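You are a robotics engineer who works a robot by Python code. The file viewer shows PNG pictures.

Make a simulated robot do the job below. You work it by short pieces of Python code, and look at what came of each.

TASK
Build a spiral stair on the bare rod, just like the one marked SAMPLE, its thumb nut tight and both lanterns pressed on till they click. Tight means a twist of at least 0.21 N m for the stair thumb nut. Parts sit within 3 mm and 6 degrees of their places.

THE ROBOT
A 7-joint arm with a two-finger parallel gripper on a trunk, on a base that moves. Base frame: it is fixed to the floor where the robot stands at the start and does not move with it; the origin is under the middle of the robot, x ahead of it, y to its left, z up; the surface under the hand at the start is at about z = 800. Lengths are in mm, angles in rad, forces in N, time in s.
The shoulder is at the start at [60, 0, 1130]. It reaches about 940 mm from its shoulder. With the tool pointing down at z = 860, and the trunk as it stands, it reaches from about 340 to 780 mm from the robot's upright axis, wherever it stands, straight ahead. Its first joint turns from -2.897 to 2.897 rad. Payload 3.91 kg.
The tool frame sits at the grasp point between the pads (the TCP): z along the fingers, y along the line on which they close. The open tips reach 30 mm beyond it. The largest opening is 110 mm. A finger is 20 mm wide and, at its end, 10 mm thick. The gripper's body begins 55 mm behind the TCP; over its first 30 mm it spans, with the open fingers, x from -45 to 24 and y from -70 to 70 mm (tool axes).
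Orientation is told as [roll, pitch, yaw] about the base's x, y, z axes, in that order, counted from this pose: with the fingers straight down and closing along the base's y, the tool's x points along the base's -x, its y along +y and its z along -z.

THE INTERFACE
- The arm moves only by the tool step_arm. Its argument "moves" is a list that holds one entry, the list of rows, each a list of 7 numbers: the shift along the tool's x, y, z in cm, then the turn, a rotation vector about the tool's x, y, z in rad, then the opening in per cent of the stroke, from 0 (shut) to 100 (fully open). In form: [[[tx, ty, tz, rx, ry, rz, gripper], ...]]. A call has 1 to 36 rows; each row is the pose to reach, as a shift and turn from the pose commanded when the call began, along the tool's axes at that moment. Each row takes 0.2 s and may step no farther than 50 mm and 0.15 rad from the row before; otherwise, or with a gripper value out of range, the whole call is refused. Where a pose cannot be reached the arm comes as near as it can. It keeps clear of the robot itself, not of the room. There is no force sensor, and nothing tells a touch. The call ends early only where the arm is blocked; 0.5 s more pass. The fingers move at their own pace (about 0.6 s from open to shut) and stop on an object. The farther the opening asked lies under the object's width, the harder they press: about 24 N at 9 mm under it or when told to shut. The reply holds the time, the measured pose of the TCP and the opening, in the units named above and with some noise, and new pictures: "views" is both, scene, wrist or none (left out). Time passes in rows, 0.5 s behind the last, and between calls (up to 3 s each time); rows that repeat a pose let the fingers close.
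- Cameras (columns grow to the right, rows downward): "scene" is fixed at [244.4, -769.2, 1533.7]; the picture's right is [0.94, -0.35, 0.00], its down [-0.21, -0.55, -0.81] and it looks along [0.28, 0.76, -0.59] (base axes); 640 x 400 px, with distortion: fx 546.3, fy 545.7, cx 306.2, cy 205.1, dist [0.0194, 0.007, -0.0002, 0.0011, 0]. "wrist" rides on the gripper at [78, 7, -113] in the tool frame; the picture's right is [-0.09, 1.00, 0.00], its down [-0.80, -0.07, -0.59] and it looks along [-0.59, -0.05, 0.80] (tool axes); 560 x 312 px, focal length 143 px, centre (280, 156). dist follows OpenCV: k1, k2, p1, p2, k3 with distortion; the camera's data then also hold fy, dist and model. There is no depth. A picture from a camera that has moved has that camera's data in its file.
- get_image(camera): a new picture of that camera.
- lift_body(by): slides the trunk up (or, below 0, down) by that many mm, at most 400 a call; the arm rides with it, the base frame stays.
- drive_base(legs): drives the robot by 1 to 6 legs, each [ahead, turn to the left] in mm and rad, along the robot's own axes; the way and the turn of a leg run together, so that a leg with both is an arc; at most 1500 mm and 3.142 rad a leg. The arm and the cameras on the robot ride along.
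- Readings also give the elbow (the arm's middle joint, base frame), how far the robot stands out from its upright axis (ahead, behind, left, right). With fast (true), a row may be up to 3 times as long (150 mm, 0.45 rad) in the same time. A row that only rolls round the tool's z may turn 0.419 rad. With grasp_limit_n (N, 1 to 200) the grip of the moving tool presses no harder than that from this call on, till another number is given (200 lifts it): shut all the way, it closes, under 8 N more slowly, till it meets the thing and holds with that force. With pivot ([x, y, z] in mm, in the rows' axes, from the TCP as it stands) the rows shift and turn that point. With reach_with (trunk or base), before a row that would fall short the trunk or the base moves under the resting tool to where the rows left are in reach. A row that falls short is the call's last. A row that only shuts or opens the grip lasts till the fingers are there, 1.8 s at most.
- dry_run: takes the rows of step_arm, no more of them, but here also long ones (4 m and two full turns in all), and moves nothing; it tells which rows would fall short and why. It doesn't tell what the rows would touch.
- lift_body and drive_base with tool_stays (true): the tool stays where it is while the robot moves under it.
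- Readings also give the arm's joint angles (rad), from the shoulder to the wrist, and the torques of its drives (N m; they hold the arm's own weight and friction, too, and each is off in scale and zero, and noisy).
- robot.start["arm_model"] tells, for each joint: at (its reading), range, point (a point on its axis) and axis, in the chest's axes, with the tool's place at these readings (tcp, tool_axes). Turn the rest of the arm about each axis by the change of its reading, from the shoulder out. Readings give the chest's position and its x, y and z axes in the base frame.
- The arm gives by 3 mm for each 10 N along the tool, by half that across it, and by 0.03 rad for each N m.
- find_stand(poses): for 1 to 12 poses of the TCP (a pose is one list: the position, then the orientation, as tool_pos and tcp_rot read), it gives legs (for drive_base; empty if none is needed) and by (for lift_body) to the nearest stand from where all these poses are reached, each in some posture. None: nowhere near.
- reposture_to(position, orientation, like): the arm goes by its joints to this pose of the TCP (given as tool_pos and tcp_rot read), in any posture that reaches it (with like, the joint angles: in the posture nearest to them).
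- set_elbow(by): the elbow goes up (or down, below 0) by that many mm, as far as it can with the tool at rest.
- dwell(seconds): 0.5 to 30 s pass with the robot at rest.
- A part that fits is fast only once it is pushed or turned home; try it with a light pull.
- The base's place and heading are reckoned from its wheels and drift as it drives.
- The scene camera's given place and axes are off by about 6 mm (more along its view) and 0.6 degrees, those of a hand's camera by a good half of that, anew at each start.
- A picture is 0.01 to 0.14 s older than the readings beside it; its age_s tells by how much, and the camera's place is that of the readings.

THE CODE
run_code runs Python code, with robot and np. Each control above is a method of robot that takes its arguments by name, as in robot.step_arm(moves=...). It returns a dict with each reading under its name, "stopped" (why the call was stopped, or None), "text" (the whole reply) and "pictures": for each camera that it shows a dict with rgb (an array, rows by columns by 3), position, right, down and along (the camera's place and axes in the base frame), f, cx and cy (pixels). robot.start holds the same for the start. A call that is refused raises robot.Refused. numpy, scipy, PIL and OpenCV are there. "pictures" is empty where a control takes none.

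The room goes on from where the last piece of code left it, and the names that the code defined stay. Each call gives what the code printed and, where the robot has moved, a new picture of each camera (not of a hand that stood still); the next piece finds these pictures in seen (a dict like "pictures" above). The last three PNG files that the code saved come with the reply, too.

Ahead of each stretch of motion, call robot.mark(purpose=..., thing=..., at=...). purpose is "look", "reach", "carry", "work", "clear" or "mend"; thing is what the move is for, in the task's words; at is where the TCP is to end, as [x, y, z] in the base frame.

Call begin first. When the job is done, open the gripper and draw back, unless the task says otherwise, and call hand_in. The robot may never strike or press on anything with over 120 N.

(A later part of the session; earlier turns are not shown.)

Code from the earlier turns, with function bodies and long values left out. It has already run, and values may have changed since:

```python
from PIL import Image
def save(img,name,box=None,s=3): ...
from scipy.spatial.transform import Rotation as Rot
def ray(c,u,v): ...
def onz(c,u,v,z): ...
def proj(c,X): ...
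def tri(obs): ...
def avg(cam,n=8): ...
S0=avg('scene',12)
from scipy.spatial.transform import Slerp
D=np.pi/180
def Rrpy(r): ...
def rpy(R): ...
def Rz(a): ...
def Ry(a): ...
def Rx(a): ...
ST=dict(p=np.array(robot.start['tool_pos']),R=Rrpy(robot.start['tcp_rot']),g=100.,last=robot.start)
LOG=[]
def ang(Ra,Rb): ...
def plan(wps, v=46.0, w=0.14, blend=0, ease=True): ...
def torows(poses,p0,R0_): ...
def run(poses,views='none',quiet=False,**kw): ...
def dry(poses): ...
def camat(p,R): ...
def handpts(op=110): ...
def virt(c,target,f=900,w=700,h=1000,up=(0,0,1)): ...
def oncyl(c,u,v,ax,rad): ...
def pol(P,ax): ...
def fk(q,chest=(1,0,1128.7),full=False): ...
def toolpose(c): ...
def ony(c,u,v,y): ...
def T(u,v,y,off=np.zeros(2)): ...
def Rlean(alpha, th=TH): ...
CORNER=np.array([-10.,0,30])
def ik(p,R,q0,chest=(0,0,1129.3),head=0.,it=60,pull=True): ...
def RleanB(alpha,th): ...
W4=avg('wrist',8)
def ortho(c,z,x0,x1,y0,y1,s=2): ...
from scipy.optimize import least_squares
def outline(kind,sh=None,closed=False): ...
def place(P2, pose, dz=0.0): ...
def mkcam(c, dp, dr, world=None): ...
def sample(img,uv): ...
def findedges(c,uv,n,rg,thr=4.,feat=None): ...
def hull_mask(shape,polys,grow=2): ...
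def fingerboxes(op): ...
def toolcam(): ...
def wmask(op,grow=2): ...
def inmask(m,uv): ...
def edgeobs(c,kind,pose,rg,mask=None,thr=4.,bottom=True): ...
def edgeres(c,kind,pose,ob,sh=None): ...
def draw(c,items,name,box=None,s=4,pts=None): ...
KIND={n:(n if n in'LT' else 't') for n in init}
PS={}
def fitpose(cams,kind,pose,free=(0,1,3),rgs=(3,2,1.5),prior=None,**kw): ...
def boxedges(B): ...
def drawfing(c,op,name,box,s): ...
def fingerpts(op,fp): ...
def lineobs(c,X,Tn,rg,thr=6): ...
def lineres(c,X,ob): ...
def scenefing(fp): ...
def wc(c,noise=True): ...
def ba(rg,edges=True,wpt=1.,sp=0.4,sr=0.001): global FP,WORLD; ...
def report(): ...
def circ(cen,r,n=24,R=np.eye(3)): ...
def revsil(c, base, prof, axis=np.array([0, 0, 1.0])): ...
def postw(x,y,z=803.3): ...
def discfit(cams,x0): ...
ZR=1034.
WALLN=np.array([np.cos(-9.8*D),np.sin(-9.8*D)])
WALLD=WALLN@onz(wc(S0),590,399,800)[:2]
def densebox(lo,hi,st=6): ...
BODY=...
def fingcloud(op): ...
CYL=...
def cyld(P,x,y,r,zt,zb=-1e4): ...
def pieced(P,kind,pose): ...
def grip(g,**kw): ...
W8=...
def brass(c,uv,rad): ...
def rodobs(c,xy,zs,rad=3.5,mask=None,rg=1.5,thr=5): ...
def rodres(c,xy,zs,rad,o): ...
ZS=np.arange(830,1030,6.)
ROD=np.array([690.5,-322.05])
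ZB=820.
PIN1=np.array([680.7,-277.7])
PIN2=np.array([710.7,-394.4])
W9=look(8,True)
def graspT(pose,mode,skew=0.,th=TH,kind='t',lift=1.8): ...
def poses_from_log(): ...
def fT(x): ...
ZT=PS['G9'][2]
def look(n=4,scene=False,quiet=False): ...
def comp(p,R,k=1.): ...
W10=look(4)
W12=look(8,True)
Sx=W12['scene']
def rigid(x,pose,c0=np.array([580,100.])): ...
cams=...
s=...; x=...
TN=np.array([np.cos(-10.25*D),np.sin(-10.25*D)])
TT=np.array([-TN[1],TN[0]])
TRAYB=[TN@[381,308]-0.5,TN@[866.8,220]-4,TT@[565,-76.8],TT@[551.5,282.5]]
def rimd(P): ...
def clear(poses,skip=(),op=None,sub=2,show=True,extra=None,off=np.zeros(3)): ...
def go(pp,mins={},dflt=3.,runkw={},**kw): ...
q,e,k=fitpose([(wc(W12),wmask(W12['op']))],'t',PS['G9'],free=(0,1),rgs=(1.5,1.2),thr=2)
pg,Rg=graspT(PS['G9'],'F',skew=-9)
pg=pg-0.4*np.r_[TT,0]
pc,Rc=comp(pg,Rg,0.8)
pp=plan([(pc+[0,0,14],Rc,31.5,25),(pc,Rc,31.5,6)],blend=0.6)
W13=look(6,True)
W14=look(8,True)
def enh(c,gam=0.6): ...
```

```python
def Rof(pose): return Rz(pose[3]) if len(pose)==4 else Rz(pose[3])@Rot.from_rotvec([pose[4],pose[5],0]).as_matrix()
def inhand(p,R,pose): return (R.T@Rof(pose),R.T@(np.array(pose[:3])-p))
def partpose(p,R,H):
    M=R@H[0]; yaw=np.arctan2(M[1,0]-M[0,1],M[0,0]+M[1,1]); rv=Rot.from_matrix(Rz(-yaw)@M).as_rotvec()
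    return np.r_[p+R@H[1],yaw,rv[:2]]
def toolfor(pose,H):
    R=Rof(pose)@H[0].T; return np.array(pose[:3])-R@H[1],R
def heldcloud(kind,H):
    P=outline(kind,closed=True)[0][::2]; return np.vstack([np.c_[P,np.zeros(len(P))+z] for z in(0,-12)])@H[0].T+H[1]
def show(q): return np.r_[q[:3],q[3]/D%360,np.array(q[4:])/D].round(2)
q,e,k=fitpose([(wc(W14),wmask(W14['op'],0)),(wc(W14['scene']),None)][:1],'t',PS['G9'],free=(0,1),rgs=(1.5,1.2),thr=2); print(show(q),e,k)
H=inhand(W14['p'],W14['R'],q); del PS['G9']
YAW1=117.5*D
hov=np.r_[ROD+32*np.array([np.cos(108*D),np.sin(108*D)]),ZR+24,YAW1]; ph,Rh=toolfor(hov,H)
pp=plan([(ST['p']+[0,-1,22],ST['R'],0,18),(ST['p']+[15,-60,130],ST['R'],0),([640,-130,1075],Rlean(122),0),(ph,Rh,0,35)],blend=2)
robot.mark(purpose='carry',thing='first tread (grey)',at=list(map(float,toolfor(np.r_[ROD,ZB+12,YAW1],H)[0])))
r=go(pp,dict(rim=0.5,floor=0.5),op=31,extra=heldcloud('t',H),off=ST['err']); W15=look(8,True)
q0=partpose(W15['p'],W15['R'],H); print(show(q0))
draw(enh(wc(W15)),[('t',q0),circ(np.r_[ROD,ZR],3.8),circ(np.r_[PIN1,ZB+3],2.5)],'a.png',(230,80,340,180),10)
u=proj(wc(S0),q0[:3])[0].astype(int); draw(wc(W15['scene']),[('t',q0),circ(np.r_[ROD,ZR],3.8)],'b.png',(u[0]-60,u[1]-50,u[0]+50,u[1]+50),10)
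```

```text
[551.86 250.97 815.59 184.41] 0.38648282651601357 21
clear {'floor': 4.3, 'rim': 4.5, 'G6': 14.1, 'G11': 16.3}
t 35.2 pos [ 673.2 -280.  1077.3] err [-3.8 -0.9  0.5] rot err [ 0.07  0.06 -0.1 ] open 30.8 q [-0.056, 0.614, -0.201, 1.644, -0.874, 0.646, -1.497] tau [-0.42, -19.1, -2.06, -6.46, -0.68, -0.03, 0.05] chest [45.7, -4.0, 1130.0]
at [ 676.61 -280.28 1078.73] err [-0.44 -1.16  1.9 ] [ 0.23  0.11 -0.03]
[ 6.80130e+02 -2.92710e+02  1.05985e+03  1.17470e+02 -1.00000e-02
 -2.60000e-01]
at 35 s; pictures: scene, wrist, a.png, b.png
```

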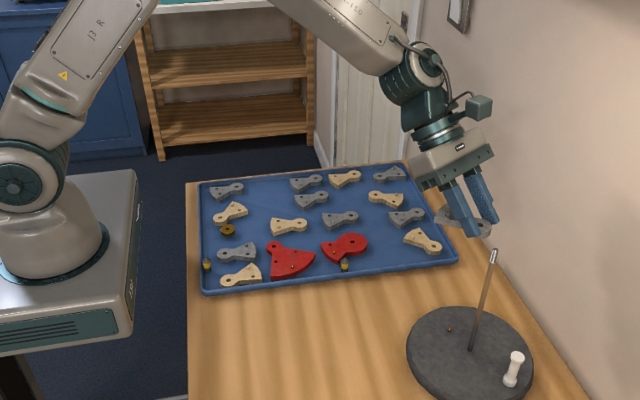

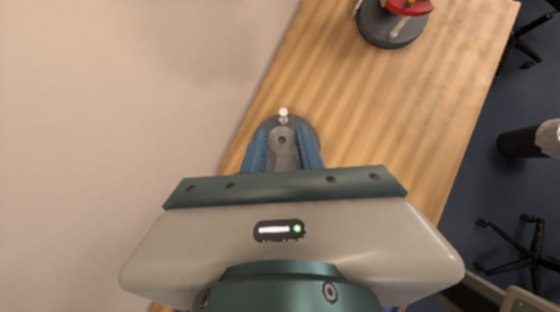

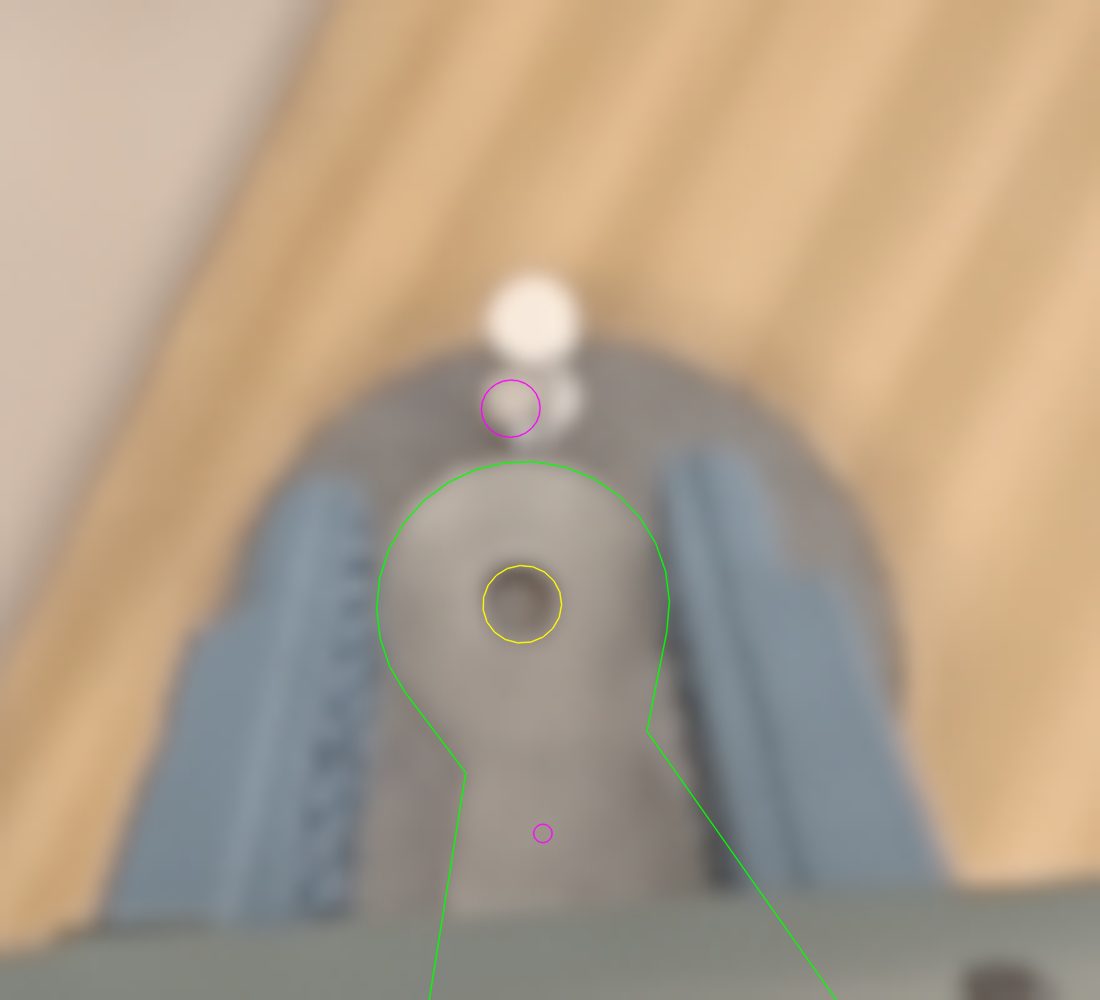

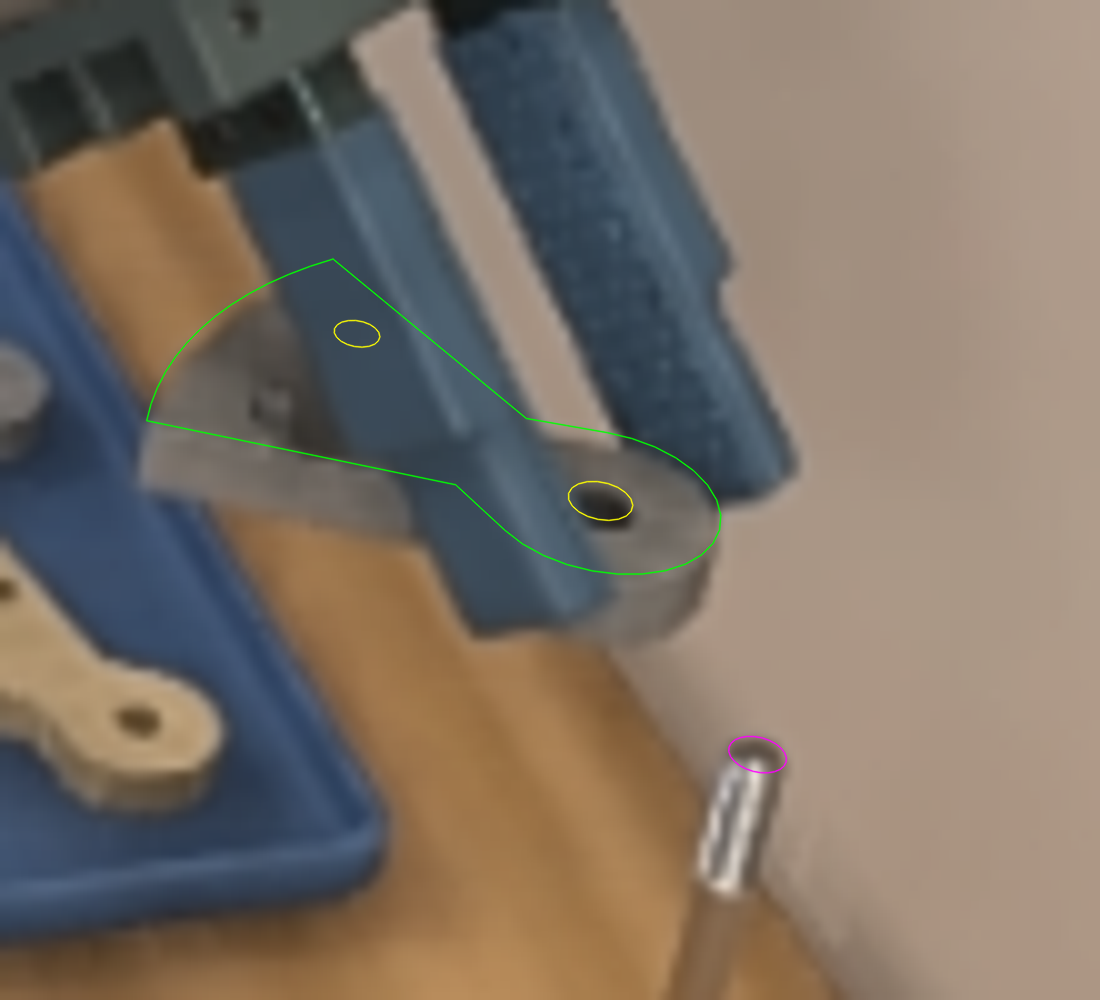

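```python
def box8(lo,hi): return np.array([[x,y,z] for x in(lo[0],hi[0]) for y in(lo[1],hi[1]) for z in(lo[2],hi[2])],float)
def smask(c,p,R,op,grow=1):
    B=fingerboxes(op+1.5)+[box8([-25,-70,-108],[25,70,-50]),box8([-46,-25,-100],[0,25,-56]),box8([70,-10,-145],[107,25,-108]),box8([30,-3,-150],[80,16,-118]),box8([-62,-62,-270],[62,62,-150]),box8([-38,-38,-150],[38,38,-100])]
    m=hull_mask(c['rgb'].shape,[proj(c,b@R.T+p) for b in B],grow); m[:2]=m[-2:]=True; m[:,-2:]=True
    return m
def holeblob(c,X,rad):
    uv=proj(c,X)[0]; g=c['rgb'].mean(2); V,U=np.mgrid[:g.shape[0],:g.shape[1]]+.5
    for k in range(4):
        d=np.hypot(U-uv[0],V-uv[1]); ring=(d>rad)&(d<rad+1.5)
        A=np.c_[np.ones(ring.sum()),U[ring]-uv[0],V[ring]-uv[1]]; co=np.linalg.lstsq(A,g[ring],rcond=None)[0]
        w=np.clip(co[0]+co[1]*(U-uv[0])+co[2]*(V-uv[1])-g,0,None)*(d<rad); w=np.clip(w-0.15*w.max(),0,0.5*w.max())
        uv=np.array([(w*U).sum(),(w*V).sum()])/w.sum()
    return uv
def fitheld(W,kind,q0,sig=(1,1,0.5,1.5*D,1*D,2*D),scene=True,rgs=(2,1.5,1.2),thr=3,extra_mask=None):
    q0=np.r_[q0,0,0][:6]; q=q0.copy(); cams=[(wc(W),wmask(W['op'],1),1/0.35)]
    if scene: cs=wc(W['scene']); cams.append((cs,smask(cs,W['p'],W['R'],W['op']),1/0.45))
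    if extra_mask is not None: cams=[(c,m|extra_mask(c),w) for c,m,w in cams]
    for rg in rgs:
        obs=[(c,edgeobs(c,kind,q,rg,m,thr=thr),w) for c,m,w in cams]; obs=[o for o in obs if len(o[1])]
        def f(x):
            r=np.concatenate([edgeres(c,kind,x,o)*w for c,o,w in obs]+[np.zeros(0)]); return np.r_[np.sign(r)*np.sqrt(2*(np.sqrt(1+r*r)-1)),(x-q0)/np.array(sig)]
        s=least_squares(f,q,x_scale=np.array(sig)); q=s.x
    sd=np.sqrt(np.diag(np.linalg.inv(s.jac.T@s.jac)))/[1,1,1,D,D,D]
    print('fit',show(q),'d',((q-q0)/[1,1,1,D,D,D]).round(2),'sd',sd.round(2),[len(o[1]) for o in obs],round(float(np.sqrt(np.mean(s.fun**2))),2))
    return q,obs
np.set_printoptions(suppress=True,linewidth=160)
q,obs=fitheld(W15,'t',q0)
cw=wc(W15); print('hole blob',onz(cw,*holeblob(cw,q[:3],5.5),q[2]).round(2))
draw(enh(cw,1),[('t',q)]+postw(*PIN2,ZB)+[circ(np.r_[ROD,ZR],3.8)],'a.png',(250,95,320,175),14,pts=obs[0][1][:,2:4])
draw(wc(W15['scene']),[('t',q)],'b.png',(u[0]-60,u[1]-50,u[0]+50,u[1]+50),10,pts=obs[1][1][:,2:4])
save(W15['rgb'],'c.png',(268,102,298,132),30)
```

```text
fit [ 680.04 -293.71 1058.99  117.15    0.6    -0.95] d [-0.09 -1.01 -0.85 -0.32  0.6  -0.69] sd [0.21 0.18 0.3  0.56 0.84 0.65] [18, 40] 0.78
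hole blob [ 680.55 -293.56 1058.99]
at 35 s; pictures: a.png, b.png, c.png
```

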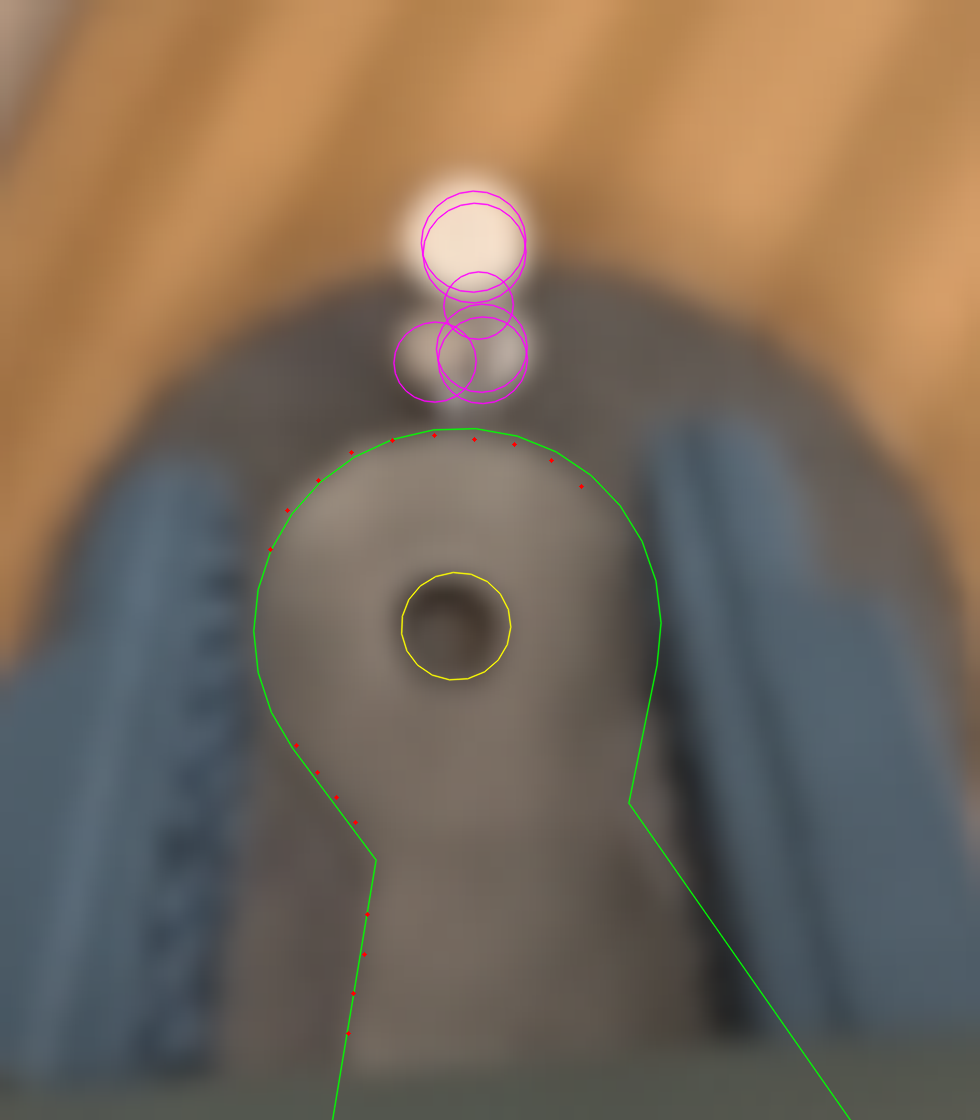

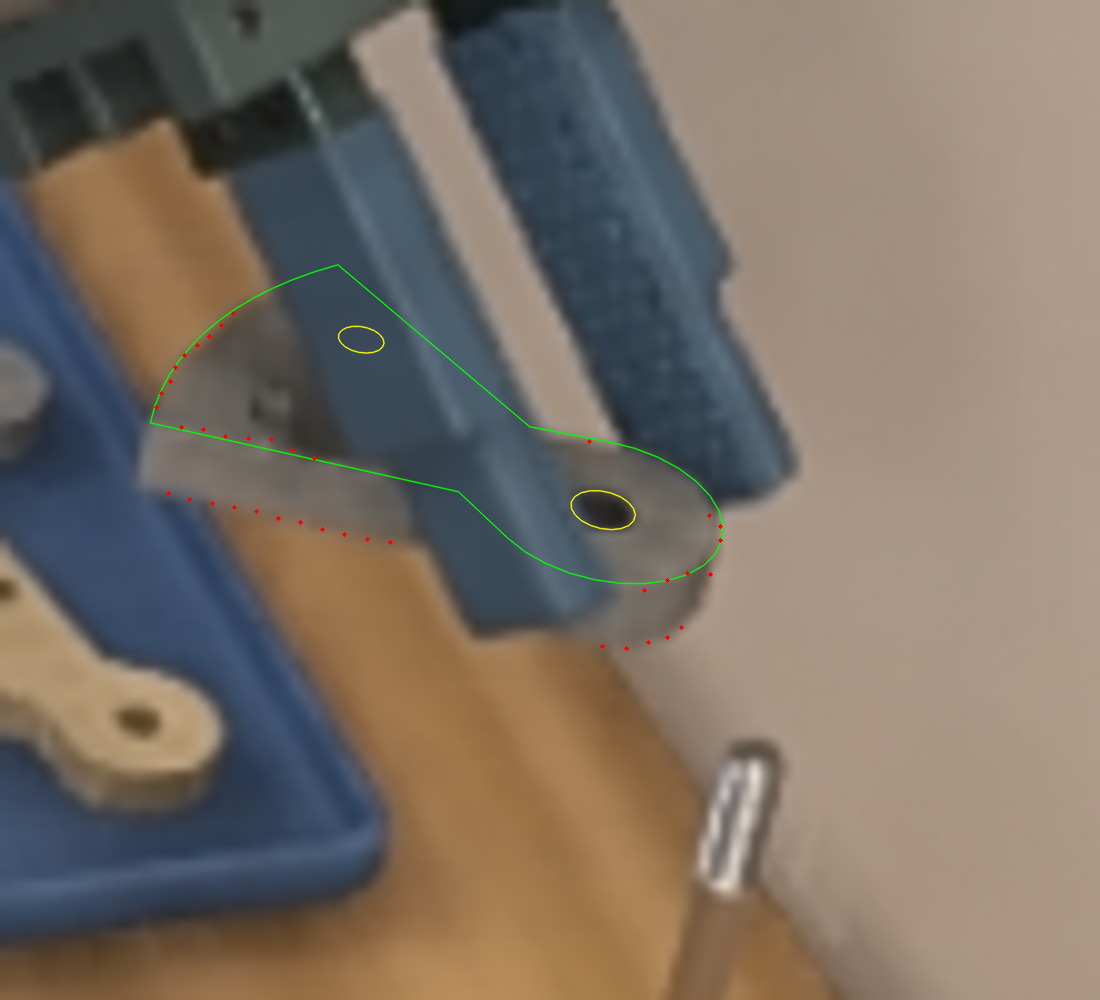

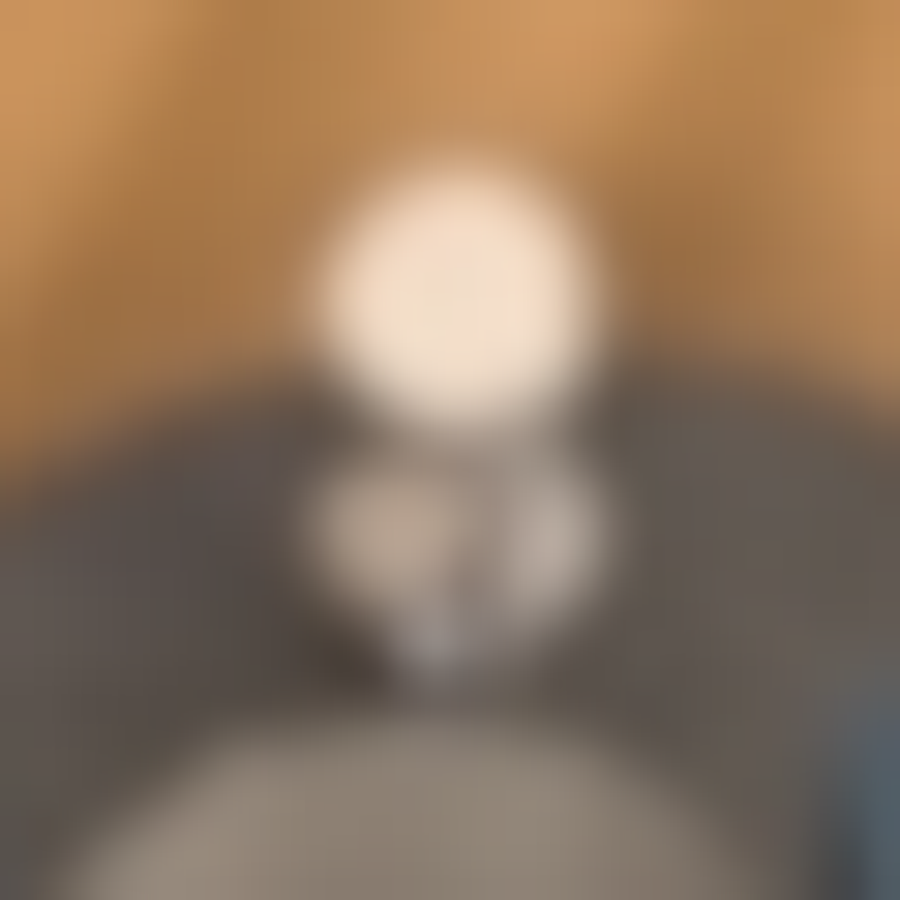

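```python
for nm,c in [('S0',S0),('S15',W15['scene']),('W4',W4),('W8',W8),('W9',W9)]:
    cc=wc(c); o=rodobs(cc,ROD,ZS,3.8,None if 'dist' in c else wmask(c['op']),1.8)
    out=[]
    for i in range(0,len(o),2):
        z=ZS[int(o[i,0])//2]; v=cc['position'][:2]-ROD; v/=np.linalg.norm(v); sdir=np.array([-v[1],v[0],0])
        offs=[]
        for j in(0,1):
            X=np.r_[ROD,z]; sc=((proj(cc,X+sdir)-proj(cc,X))[0]@o[i+j,3:5]); offs.append((o[i+j,1:3]-proj(cc,X)[0])@o[i+j,3:5]/sc)
        out.append((z,np.mean(offs),abs(offs[0]-offs[1])))
    out=np.array(out); print(nm,'dir',round(np.degrees(np.arctan2(sdir[1],sdir[0]))))
    for lo,hi in[(830,870),(870,920),(920,970),(970,1008),(1008,1030)]:
        k=(out[:,0]>=lo)&(out[:,0]<hi)
        if k.any(): print('  ',lo,np.median(out[k,1]).round(2),np.median(out[k,2]).round(2),k.sum())
for z in(1033,1035,1037): print(z,onz(cw,281.0,119.5,z).round(2))
draw(wc(S0),[circ(np.r_[ROD,z],3.8) for z in(1010,1032)]+[circ(np.r_[ROD,1035],2.5)],'a.png',(480,240,510,270),30)
draw(wc(W4),[circ(np.r_[ROD,z],3.8) for z in(1010,1032)]+[circ(np.r_[ROD,1035],2.5)],'b.png',(268,123,298,153),30)
```

```text
S0 dir -45
   830 0.1 7.98 7
   870 0.1 7.92 8
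   920 0.12 7.83 9
   970 0.1 7.91 6
   1008 -1.09 6.09 4
S15 dir -45
   830 0.13 8.05 7
   870 0.03 7.77 8
   920 0.11 7.8 9
   970 0.1 7.85 6
   1008 -1.06 6.13 4
W4 dir -67
   830 -0.63 7.62 7
   870 0.02 7.51 7
   920 -0.28 7.8 8
   970 -0.3 7.54 6
   1008 0.11 3.57 4
W8 dir -40
   830 -0.2 7.94 7
   870 -0.29 7.8 7
   920 -0.27 7.63 1
W9 dir -40
   830 0.38 7.94 5
   870 0.33 7.51 6
1033 [ 691.19 -324.11 1033.  ]
1035 [ 690.91 -323.44 1035.  ]
1037 [ 690.63 -322.77 1037.  ]
at 35 s; pictures: a.png, b.png
```

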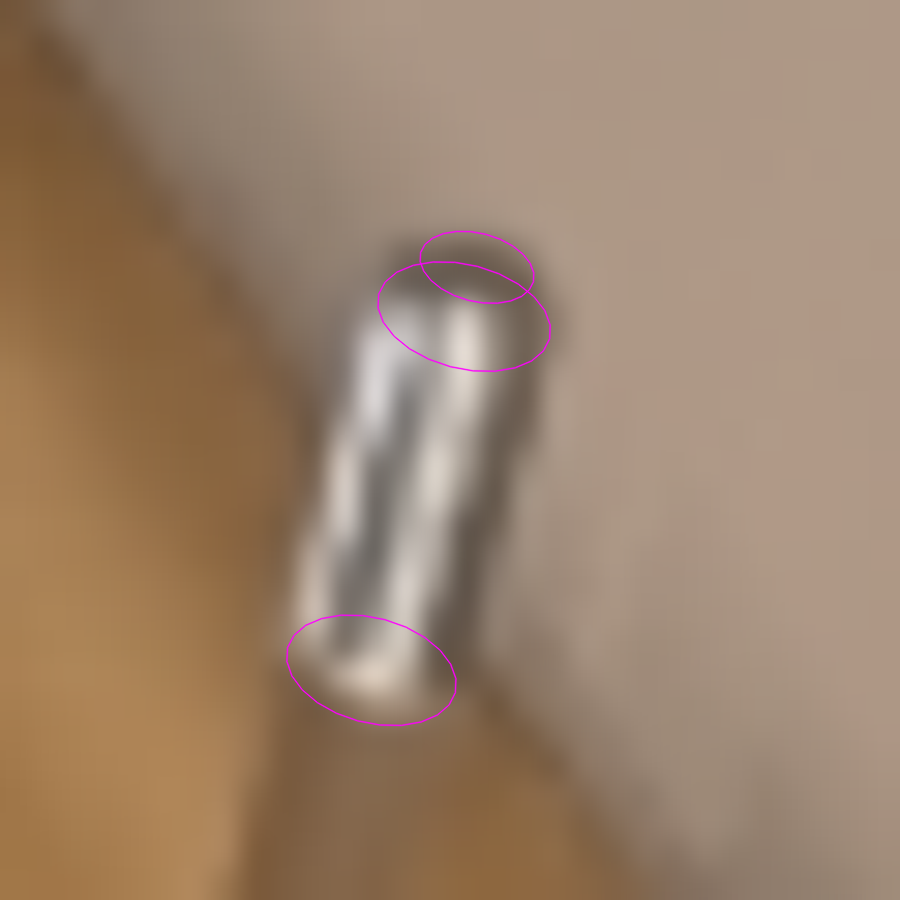

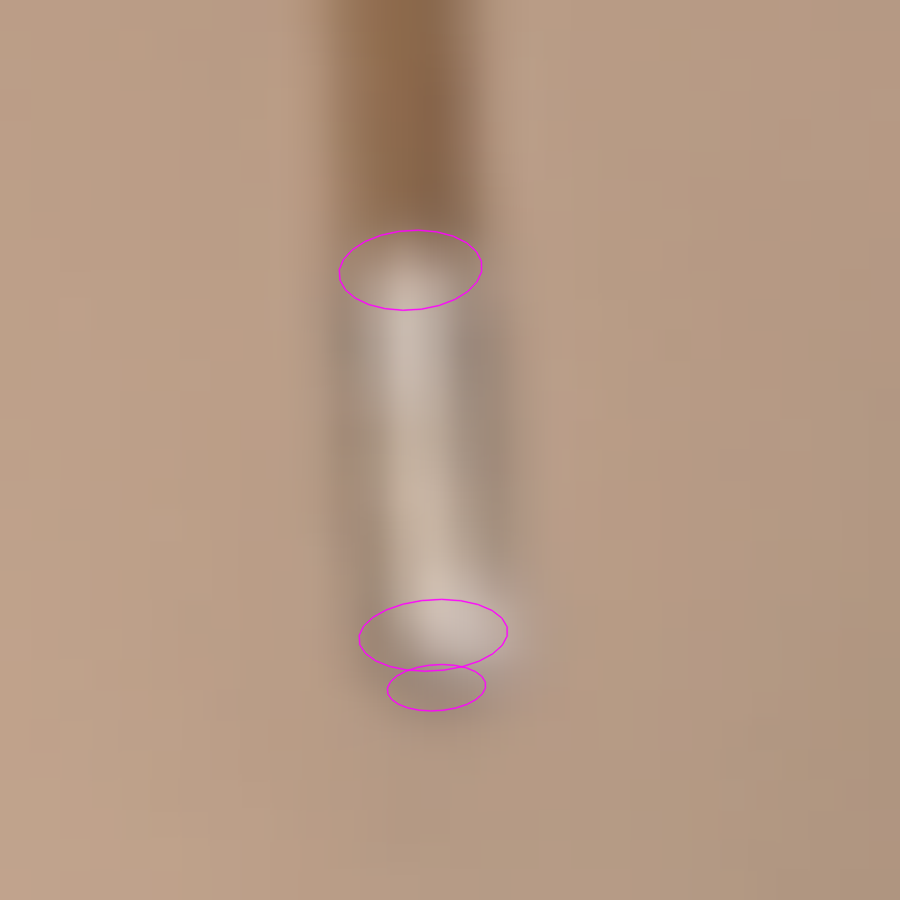

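```python
ROD=np.array([690.5,-322.2]); ZR=1035.
qh=np.r_[680.3,-293.3,1059.4,117.3*D,q0[4:]]; H=inhand(W15['p'],W15['R'],qh)
def cmd(pose,H,k=1.):
    p,R=toolfor(pose,H); return comp(p,R,k)
a=cmd(np.r_[ROD,1058,YAW1],H); b=cmd(np.r_[ROD,ZR+12+4,YAW1],H)
pp=plan([(*a,0,20),(*b,0,7)],blend=0.8)
r=go(pp,op=31,off=ST['err']); W16=look(6,True); q0=partpose(W16['p'],W16['R'],H); print(show(q0))
draw(wc(W16),[('t',q0),circ(np.r_[ROD,ZR],4)],'a.png',(260,118,305,163),20)
draw(wc(W16['scene']),[('t',q0),circ(np.r_[ROD,ZR],4)],'b.png',(450,210,530,280),12)
```

```text
clear {'rod': 12.5}
t 36.5 pos [ 686.6 -308.3 1070. ] err [-0.6 -0.3  1.6] rot err [ 0.2  -0.22 -0.22] open 30.8 q [-0.005, 0.668, -0.197, 1.578, -0.864, 0.621, -1.534] tau [-0.06, -20.63, -1.78, -6.61, -0.59, 0.01, -0.04] chest [45.7, -4.1, 1130.0]
at [ 687.29 -308.28 1068.28] err [ 0.12 -0.33 -0.08] [ 0.17 -0.14 -0.17]
[ 691.11 -321.39 1049.05  117.36   -0.19    0.17]
at 37 s; pictures: scene, wrist, a.png, b.png
```

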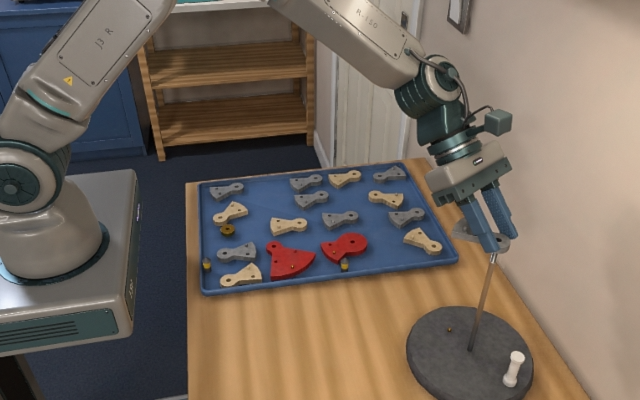

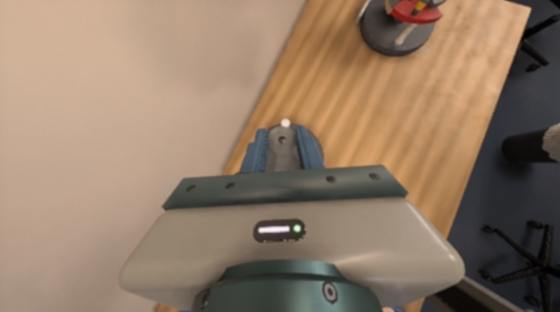

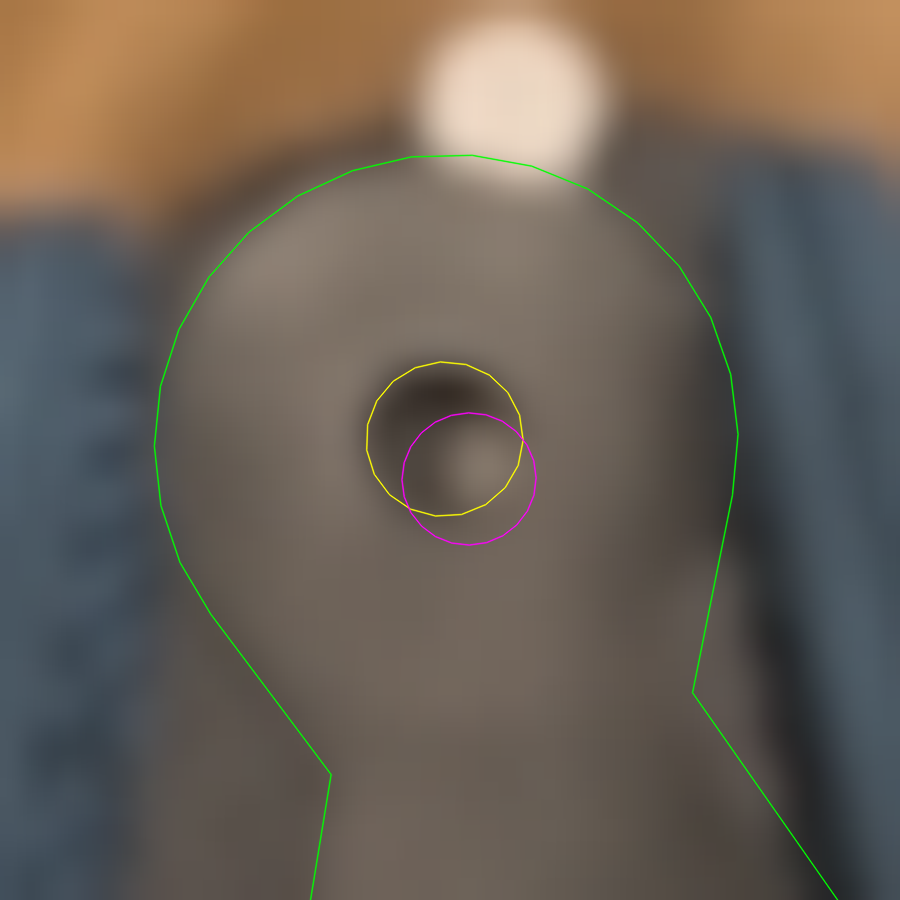

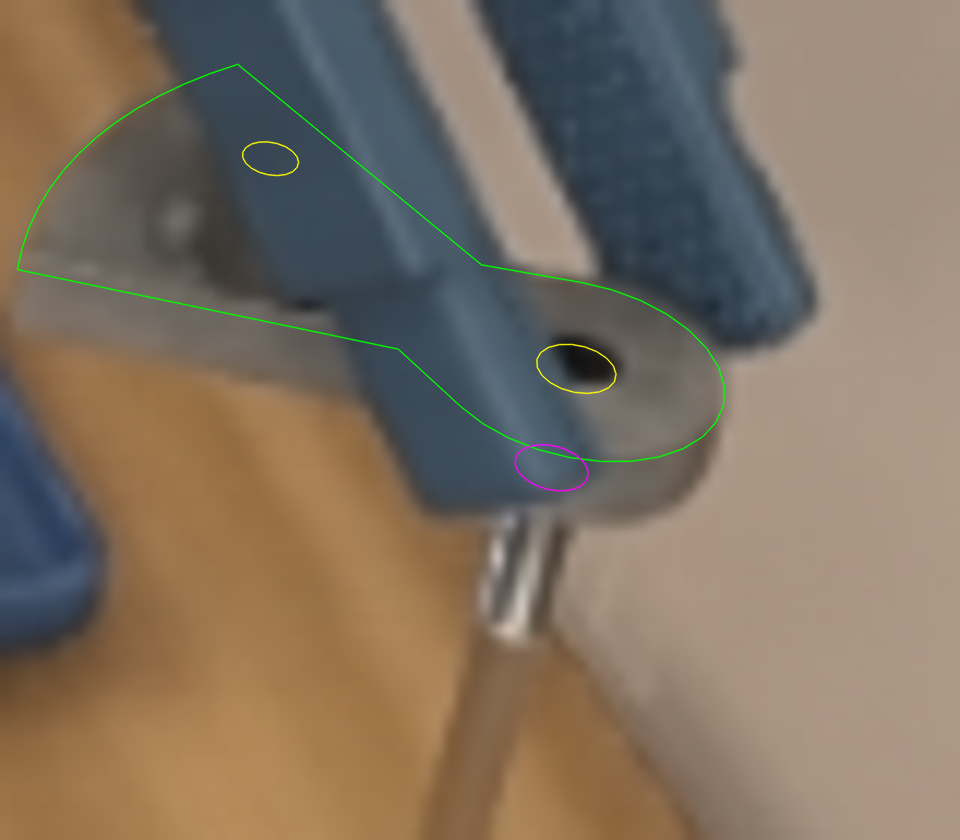

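```python
a=cmd(np.r_[ROD+[-0.2,0],ZR+12+1,YAW1],H); b=cmd(np.r_[ROD+[-0.2,0],ZR-2,YAW1],H)
pp=plan([(*a,0,2),(*b,0,4)],blend=0.8)
r=go(pp,op=31,off=ST['err']); W17=look(6,True); q0=partpose(W17['p'],W17['R'],H); print(show(q0))
draw(wc(W17),[('t',q0),circ(np.r_[ROD,ZR],4)],'a.png',(260,118,305,163),20)
draw(wc(W17['scene']),[('t',q0),circ(np.r_[ROD,ZR],4)],'b.png',(450,210,530,280),12)
```

```text
clear {'rod': 11.0}
t 38.0 pos [ 684.6 -309.2 1054. ] err [-1.8 -0.4  1.7] rot err [-0.    0.11  0.13] open 30.8 q [-0.01, 0.691, -0.206, 1.587, -0.88, 0.6, -1.517] tau [-1.83, -19.09, -1.0, -6.79, -0.51, -0.77, 0.05] chest [45.1, -4.0, 1130.0]
at [ 685.82 -309.03 1053.15] err [-0.59 -0.24  0.81] [ 0.1   0.22 -0.04]
[ 689.5  -322.13 1033.88  117.63    0.35   -0.1 ]
at 38 s; pictures: scene, wrist, a.png, b.png
```

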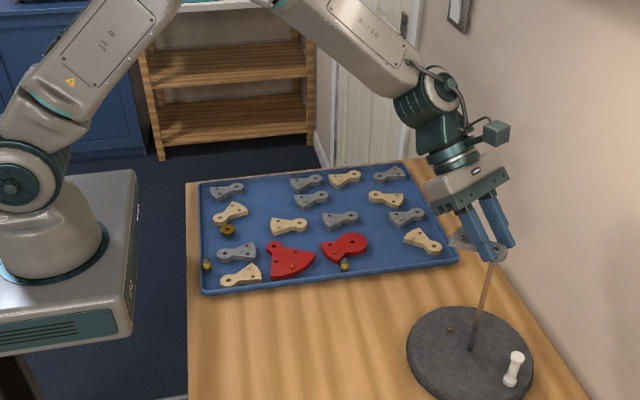

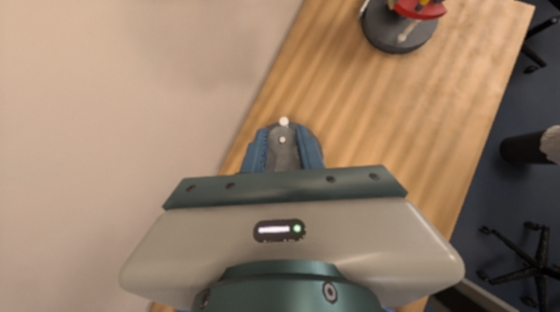

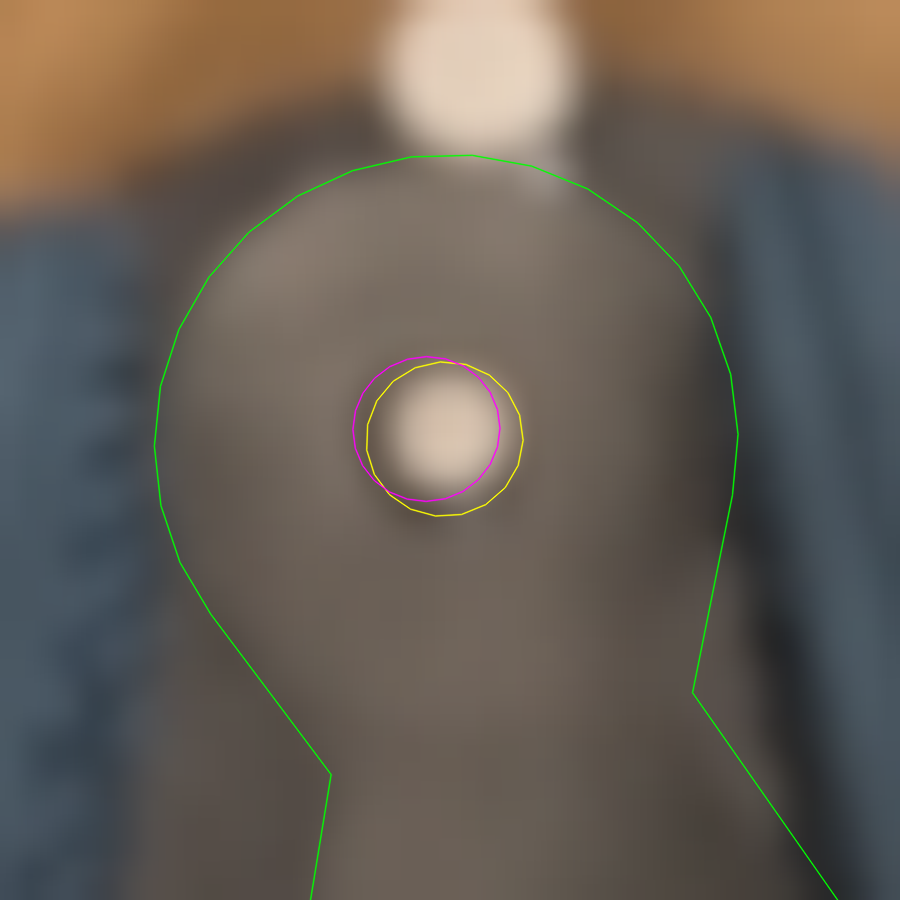

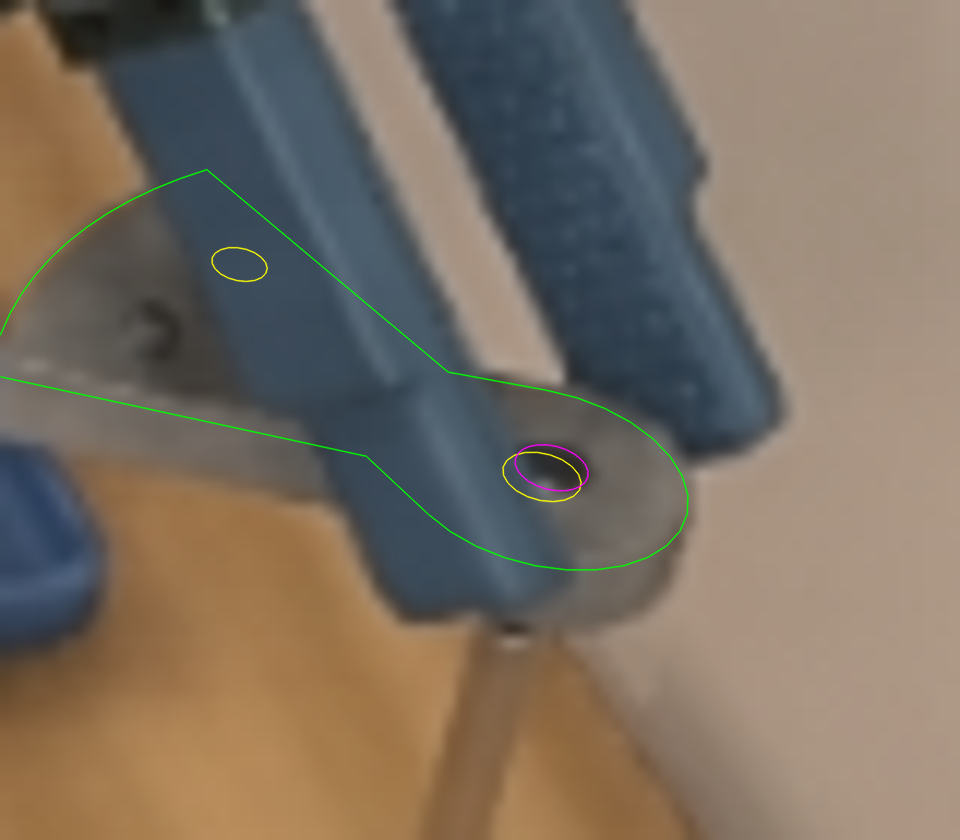

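```python
CH=np.array([45.7,-4,1130.]); HD=-0.1665
def kin(q):
    p,R,pts,axs=fk(q,np.zeros(3),True); W=Rz(HD); return W@p+CH,W@R,pts@W.T+CH,axs@W.T
def gravA(q):
    p,R,pts,axs=kin(q); g=np.array([0,0,9.81e-3]); A=np.zeros((7,5))
    items=[(pts[3],3),(pts[5],5),(p-100*R[:,2],7),(p-205*R[:,2],7)]
    for k,(X,nj) in enumerate(items): A[:nj,k]=(np.cross(X-pts,g)*axs).sum(1)[:nj]
    A[:,4]=(np.cross(100*R[:,0],g)*axs).sum(1)
    return A
FREE=[robot.start]+[l[2] for l in LOG if l[2]['t']<37 and not 28<l[2]['t']<29]
SIG=np.array([.35,.6,.35,.45,.15,.15,.03])
def fitgrav():
    global GM
    As=np.array([gravA(r['joint angles']) for r in FREE]); Y=np.array([r['joint torques'] for r in FREE])
    f=lambda x:np.r_[(((As@x[:5])*(1+x[5:12])+x[12:]-Y)/SIG).ravel(),x[5:12]/0.05,x[12:]/0.5]
    s=least_squares(f,np.r_[2,1,1,0,0,np.zeros(14)]); GM=s.x; print('res',(s.fun[:-14].reshape(-1,7)*SIG).std(0).round(2))
fitgrav()
def force(r,X,quiet=False):
    q=r['joint angles']; dt=(np.array(r['joint torques'])-GM[12:])/(1+GM[5:12])-gravA(q)@GM[:5]
    p,R,pts,axs=kin(q); J=np.cross(axs,np.array(X)-pts)/1000
    F=np.linalg.lstsq(-J/SIG[:,None],dt/SIG,rcond=None)[0]
    if not quiet: print('F on hand',F.round(1),'dtau',dt.round(2))
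    return F
for l in LOG[-4:]: force(l[2],l[0]+l[1]@H[1])
force(LOG[-8][2],LOG[-8][0]+LOG[-8][1]@CORNER)
q,obs=fitheld(W16,'t',partpose(W16['p'],W16['R'],H),sig=(1,1,0.5,2*D,1*D,3*D))
q,obs=fitheld(W17,'t',q0,sig=(1,1,0.5,2*D,1*D,3*D))
draw(wc(W17['scene']),[('t',q)],'b.png',(440,210,530,280),12,pts=obs[1][1][:,2:4])
```

```text
res [0.25 0.46 0.28 0.28 0.08 0.1  0.03]
F on hand [0.6 0.1 1.3] dtau [-0.09  0.75  0.2   0.62  0.01 -0.29  0.03]
F on hand [ 0.3 -0.3 -0.7] dtau [-0.51 -0.19 -0.37  0.08 -0.1   0.07  0.06]
F on hand [ 1.1 -0.8 -1.4] dtau [-0.15 -0.85 -0.02 -0.   -0.02  0.14 -0.03]
F on hand [-2.7 -1.   1.3] dtau [-1.92  0.84  0.85 -0.32  0.04 -0.67  0.06]
F on hand [-1.2 -0.7  1.1] dtau [ 0.24  0.29  0.26 -0.42 -0.06  0.08  0.04]
fit [ 690.67 -322.36 1049.78  116.86    0.85   -1.74] d [-0.44 -0.96  0.73 -0.5   1.04 -1.91] sd [0.2  0.17 0.32 0.58 0.85 0.76] [15, 37] 0.71
fit [ 689.29 -323.26 1034.36  117.85    1.13   -3.2 ] d [-0.21 -1.13  0.49  0.22  0.79 -3.09] sd [0.21 0.18 0.32 0.61 0.86 0.84] [16, 37] 0.85
at 38 s; pictures: b.png
```

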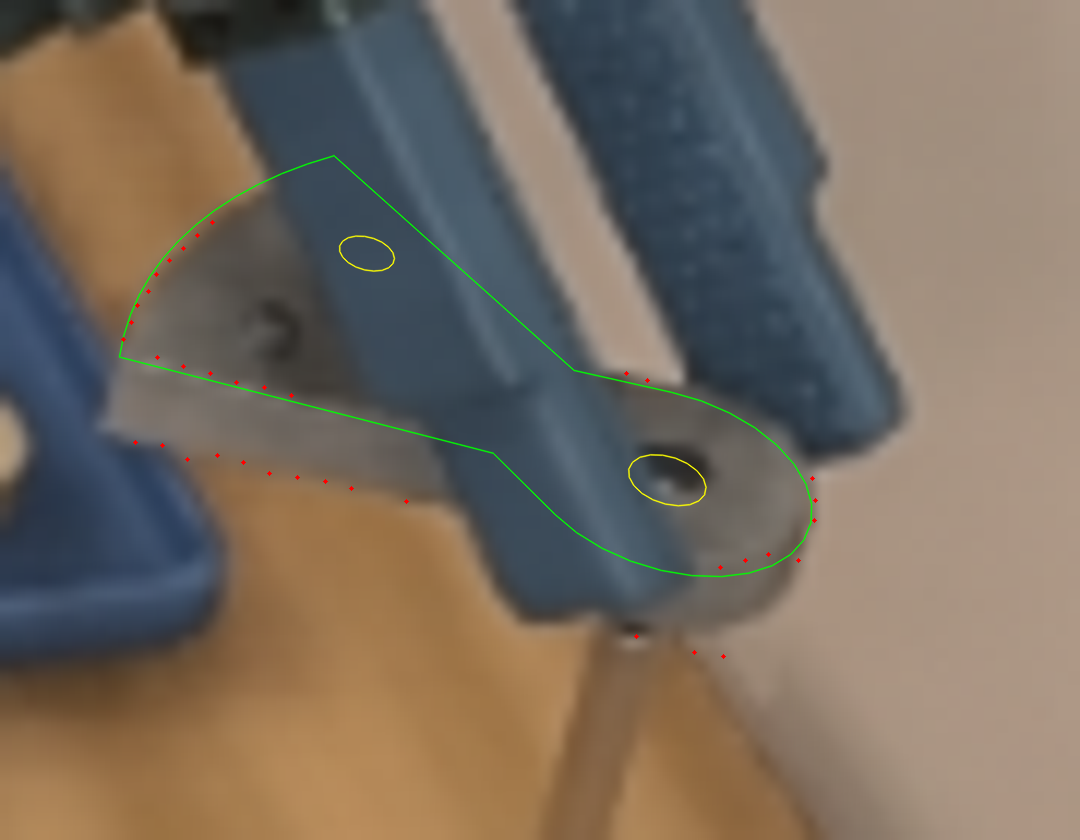

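```python
print(H[1].round(2))
p=ST['p']+[-0.8,-0.2,0]
pp=plan([(p+[0,0,-8],ST['R'],0,8),(p+[0,0,-100],ST['R'],0,18)],blend=1.5)
r=go(pp,op=31,off=ST['err']); W18=look(6,True); q0=partpose(W18['p'],W18['R'],H); print(show(q0)); force(r,q0[:3])
def views(W,items,X,sw=8,ss=10,hw=(55,45),hs=(55,45)):
    cw=wc(W); u=proj(cw,X)[0].astype(int); draw(enh(cw,0.75),items,'a.png',(u[0]-hw[0],u[1]-hw[1],u[0]+hw[0],u[1]+hw[1]),sw)
    cs=wc(W['scene']); u=proj(cs,X)[0].astype(int); draw(enh(cs,0.8),items,'b.png',(u[0]-hs[0],u[1]-hs[1],u[0]+hs[0],u[1]+hs[1]),ss)
views(W18,[('t',q0)],q0[:3])
```

```text
[-2.8   0.67 23.42]
clear {'rod': 10.5}
t 40.0 pos [ 683.8 -309.6  951.6] err [-1.8 -0.6 -0.7] rot err [ 0.05 -0.05 -0.  ] open 30.4 q [-0.086, 0.876, -0.316, 1.613, -0.99, 0.435, -1.279] tau [-0.34, -22.04, -2.58, -5.77, -0.39, 0.08, -0.03] chest [45.6, -4.0, 1130.0]
at [ 685.15 -309.65  952.76] err [-0.45 -0.66  0.41] [ 0.28 -0.03  0.15]
[ 688.96 -322.67  933.46  117.81    0.04   -0.15]
F on hand [ 0.4 -1.3 -1.7] dtau [-0.43 -1.11  0.44 -0.37  0.04  0.01 -0.02]
at 40 s; pictures: scene, wrist, a.png, b.png
```

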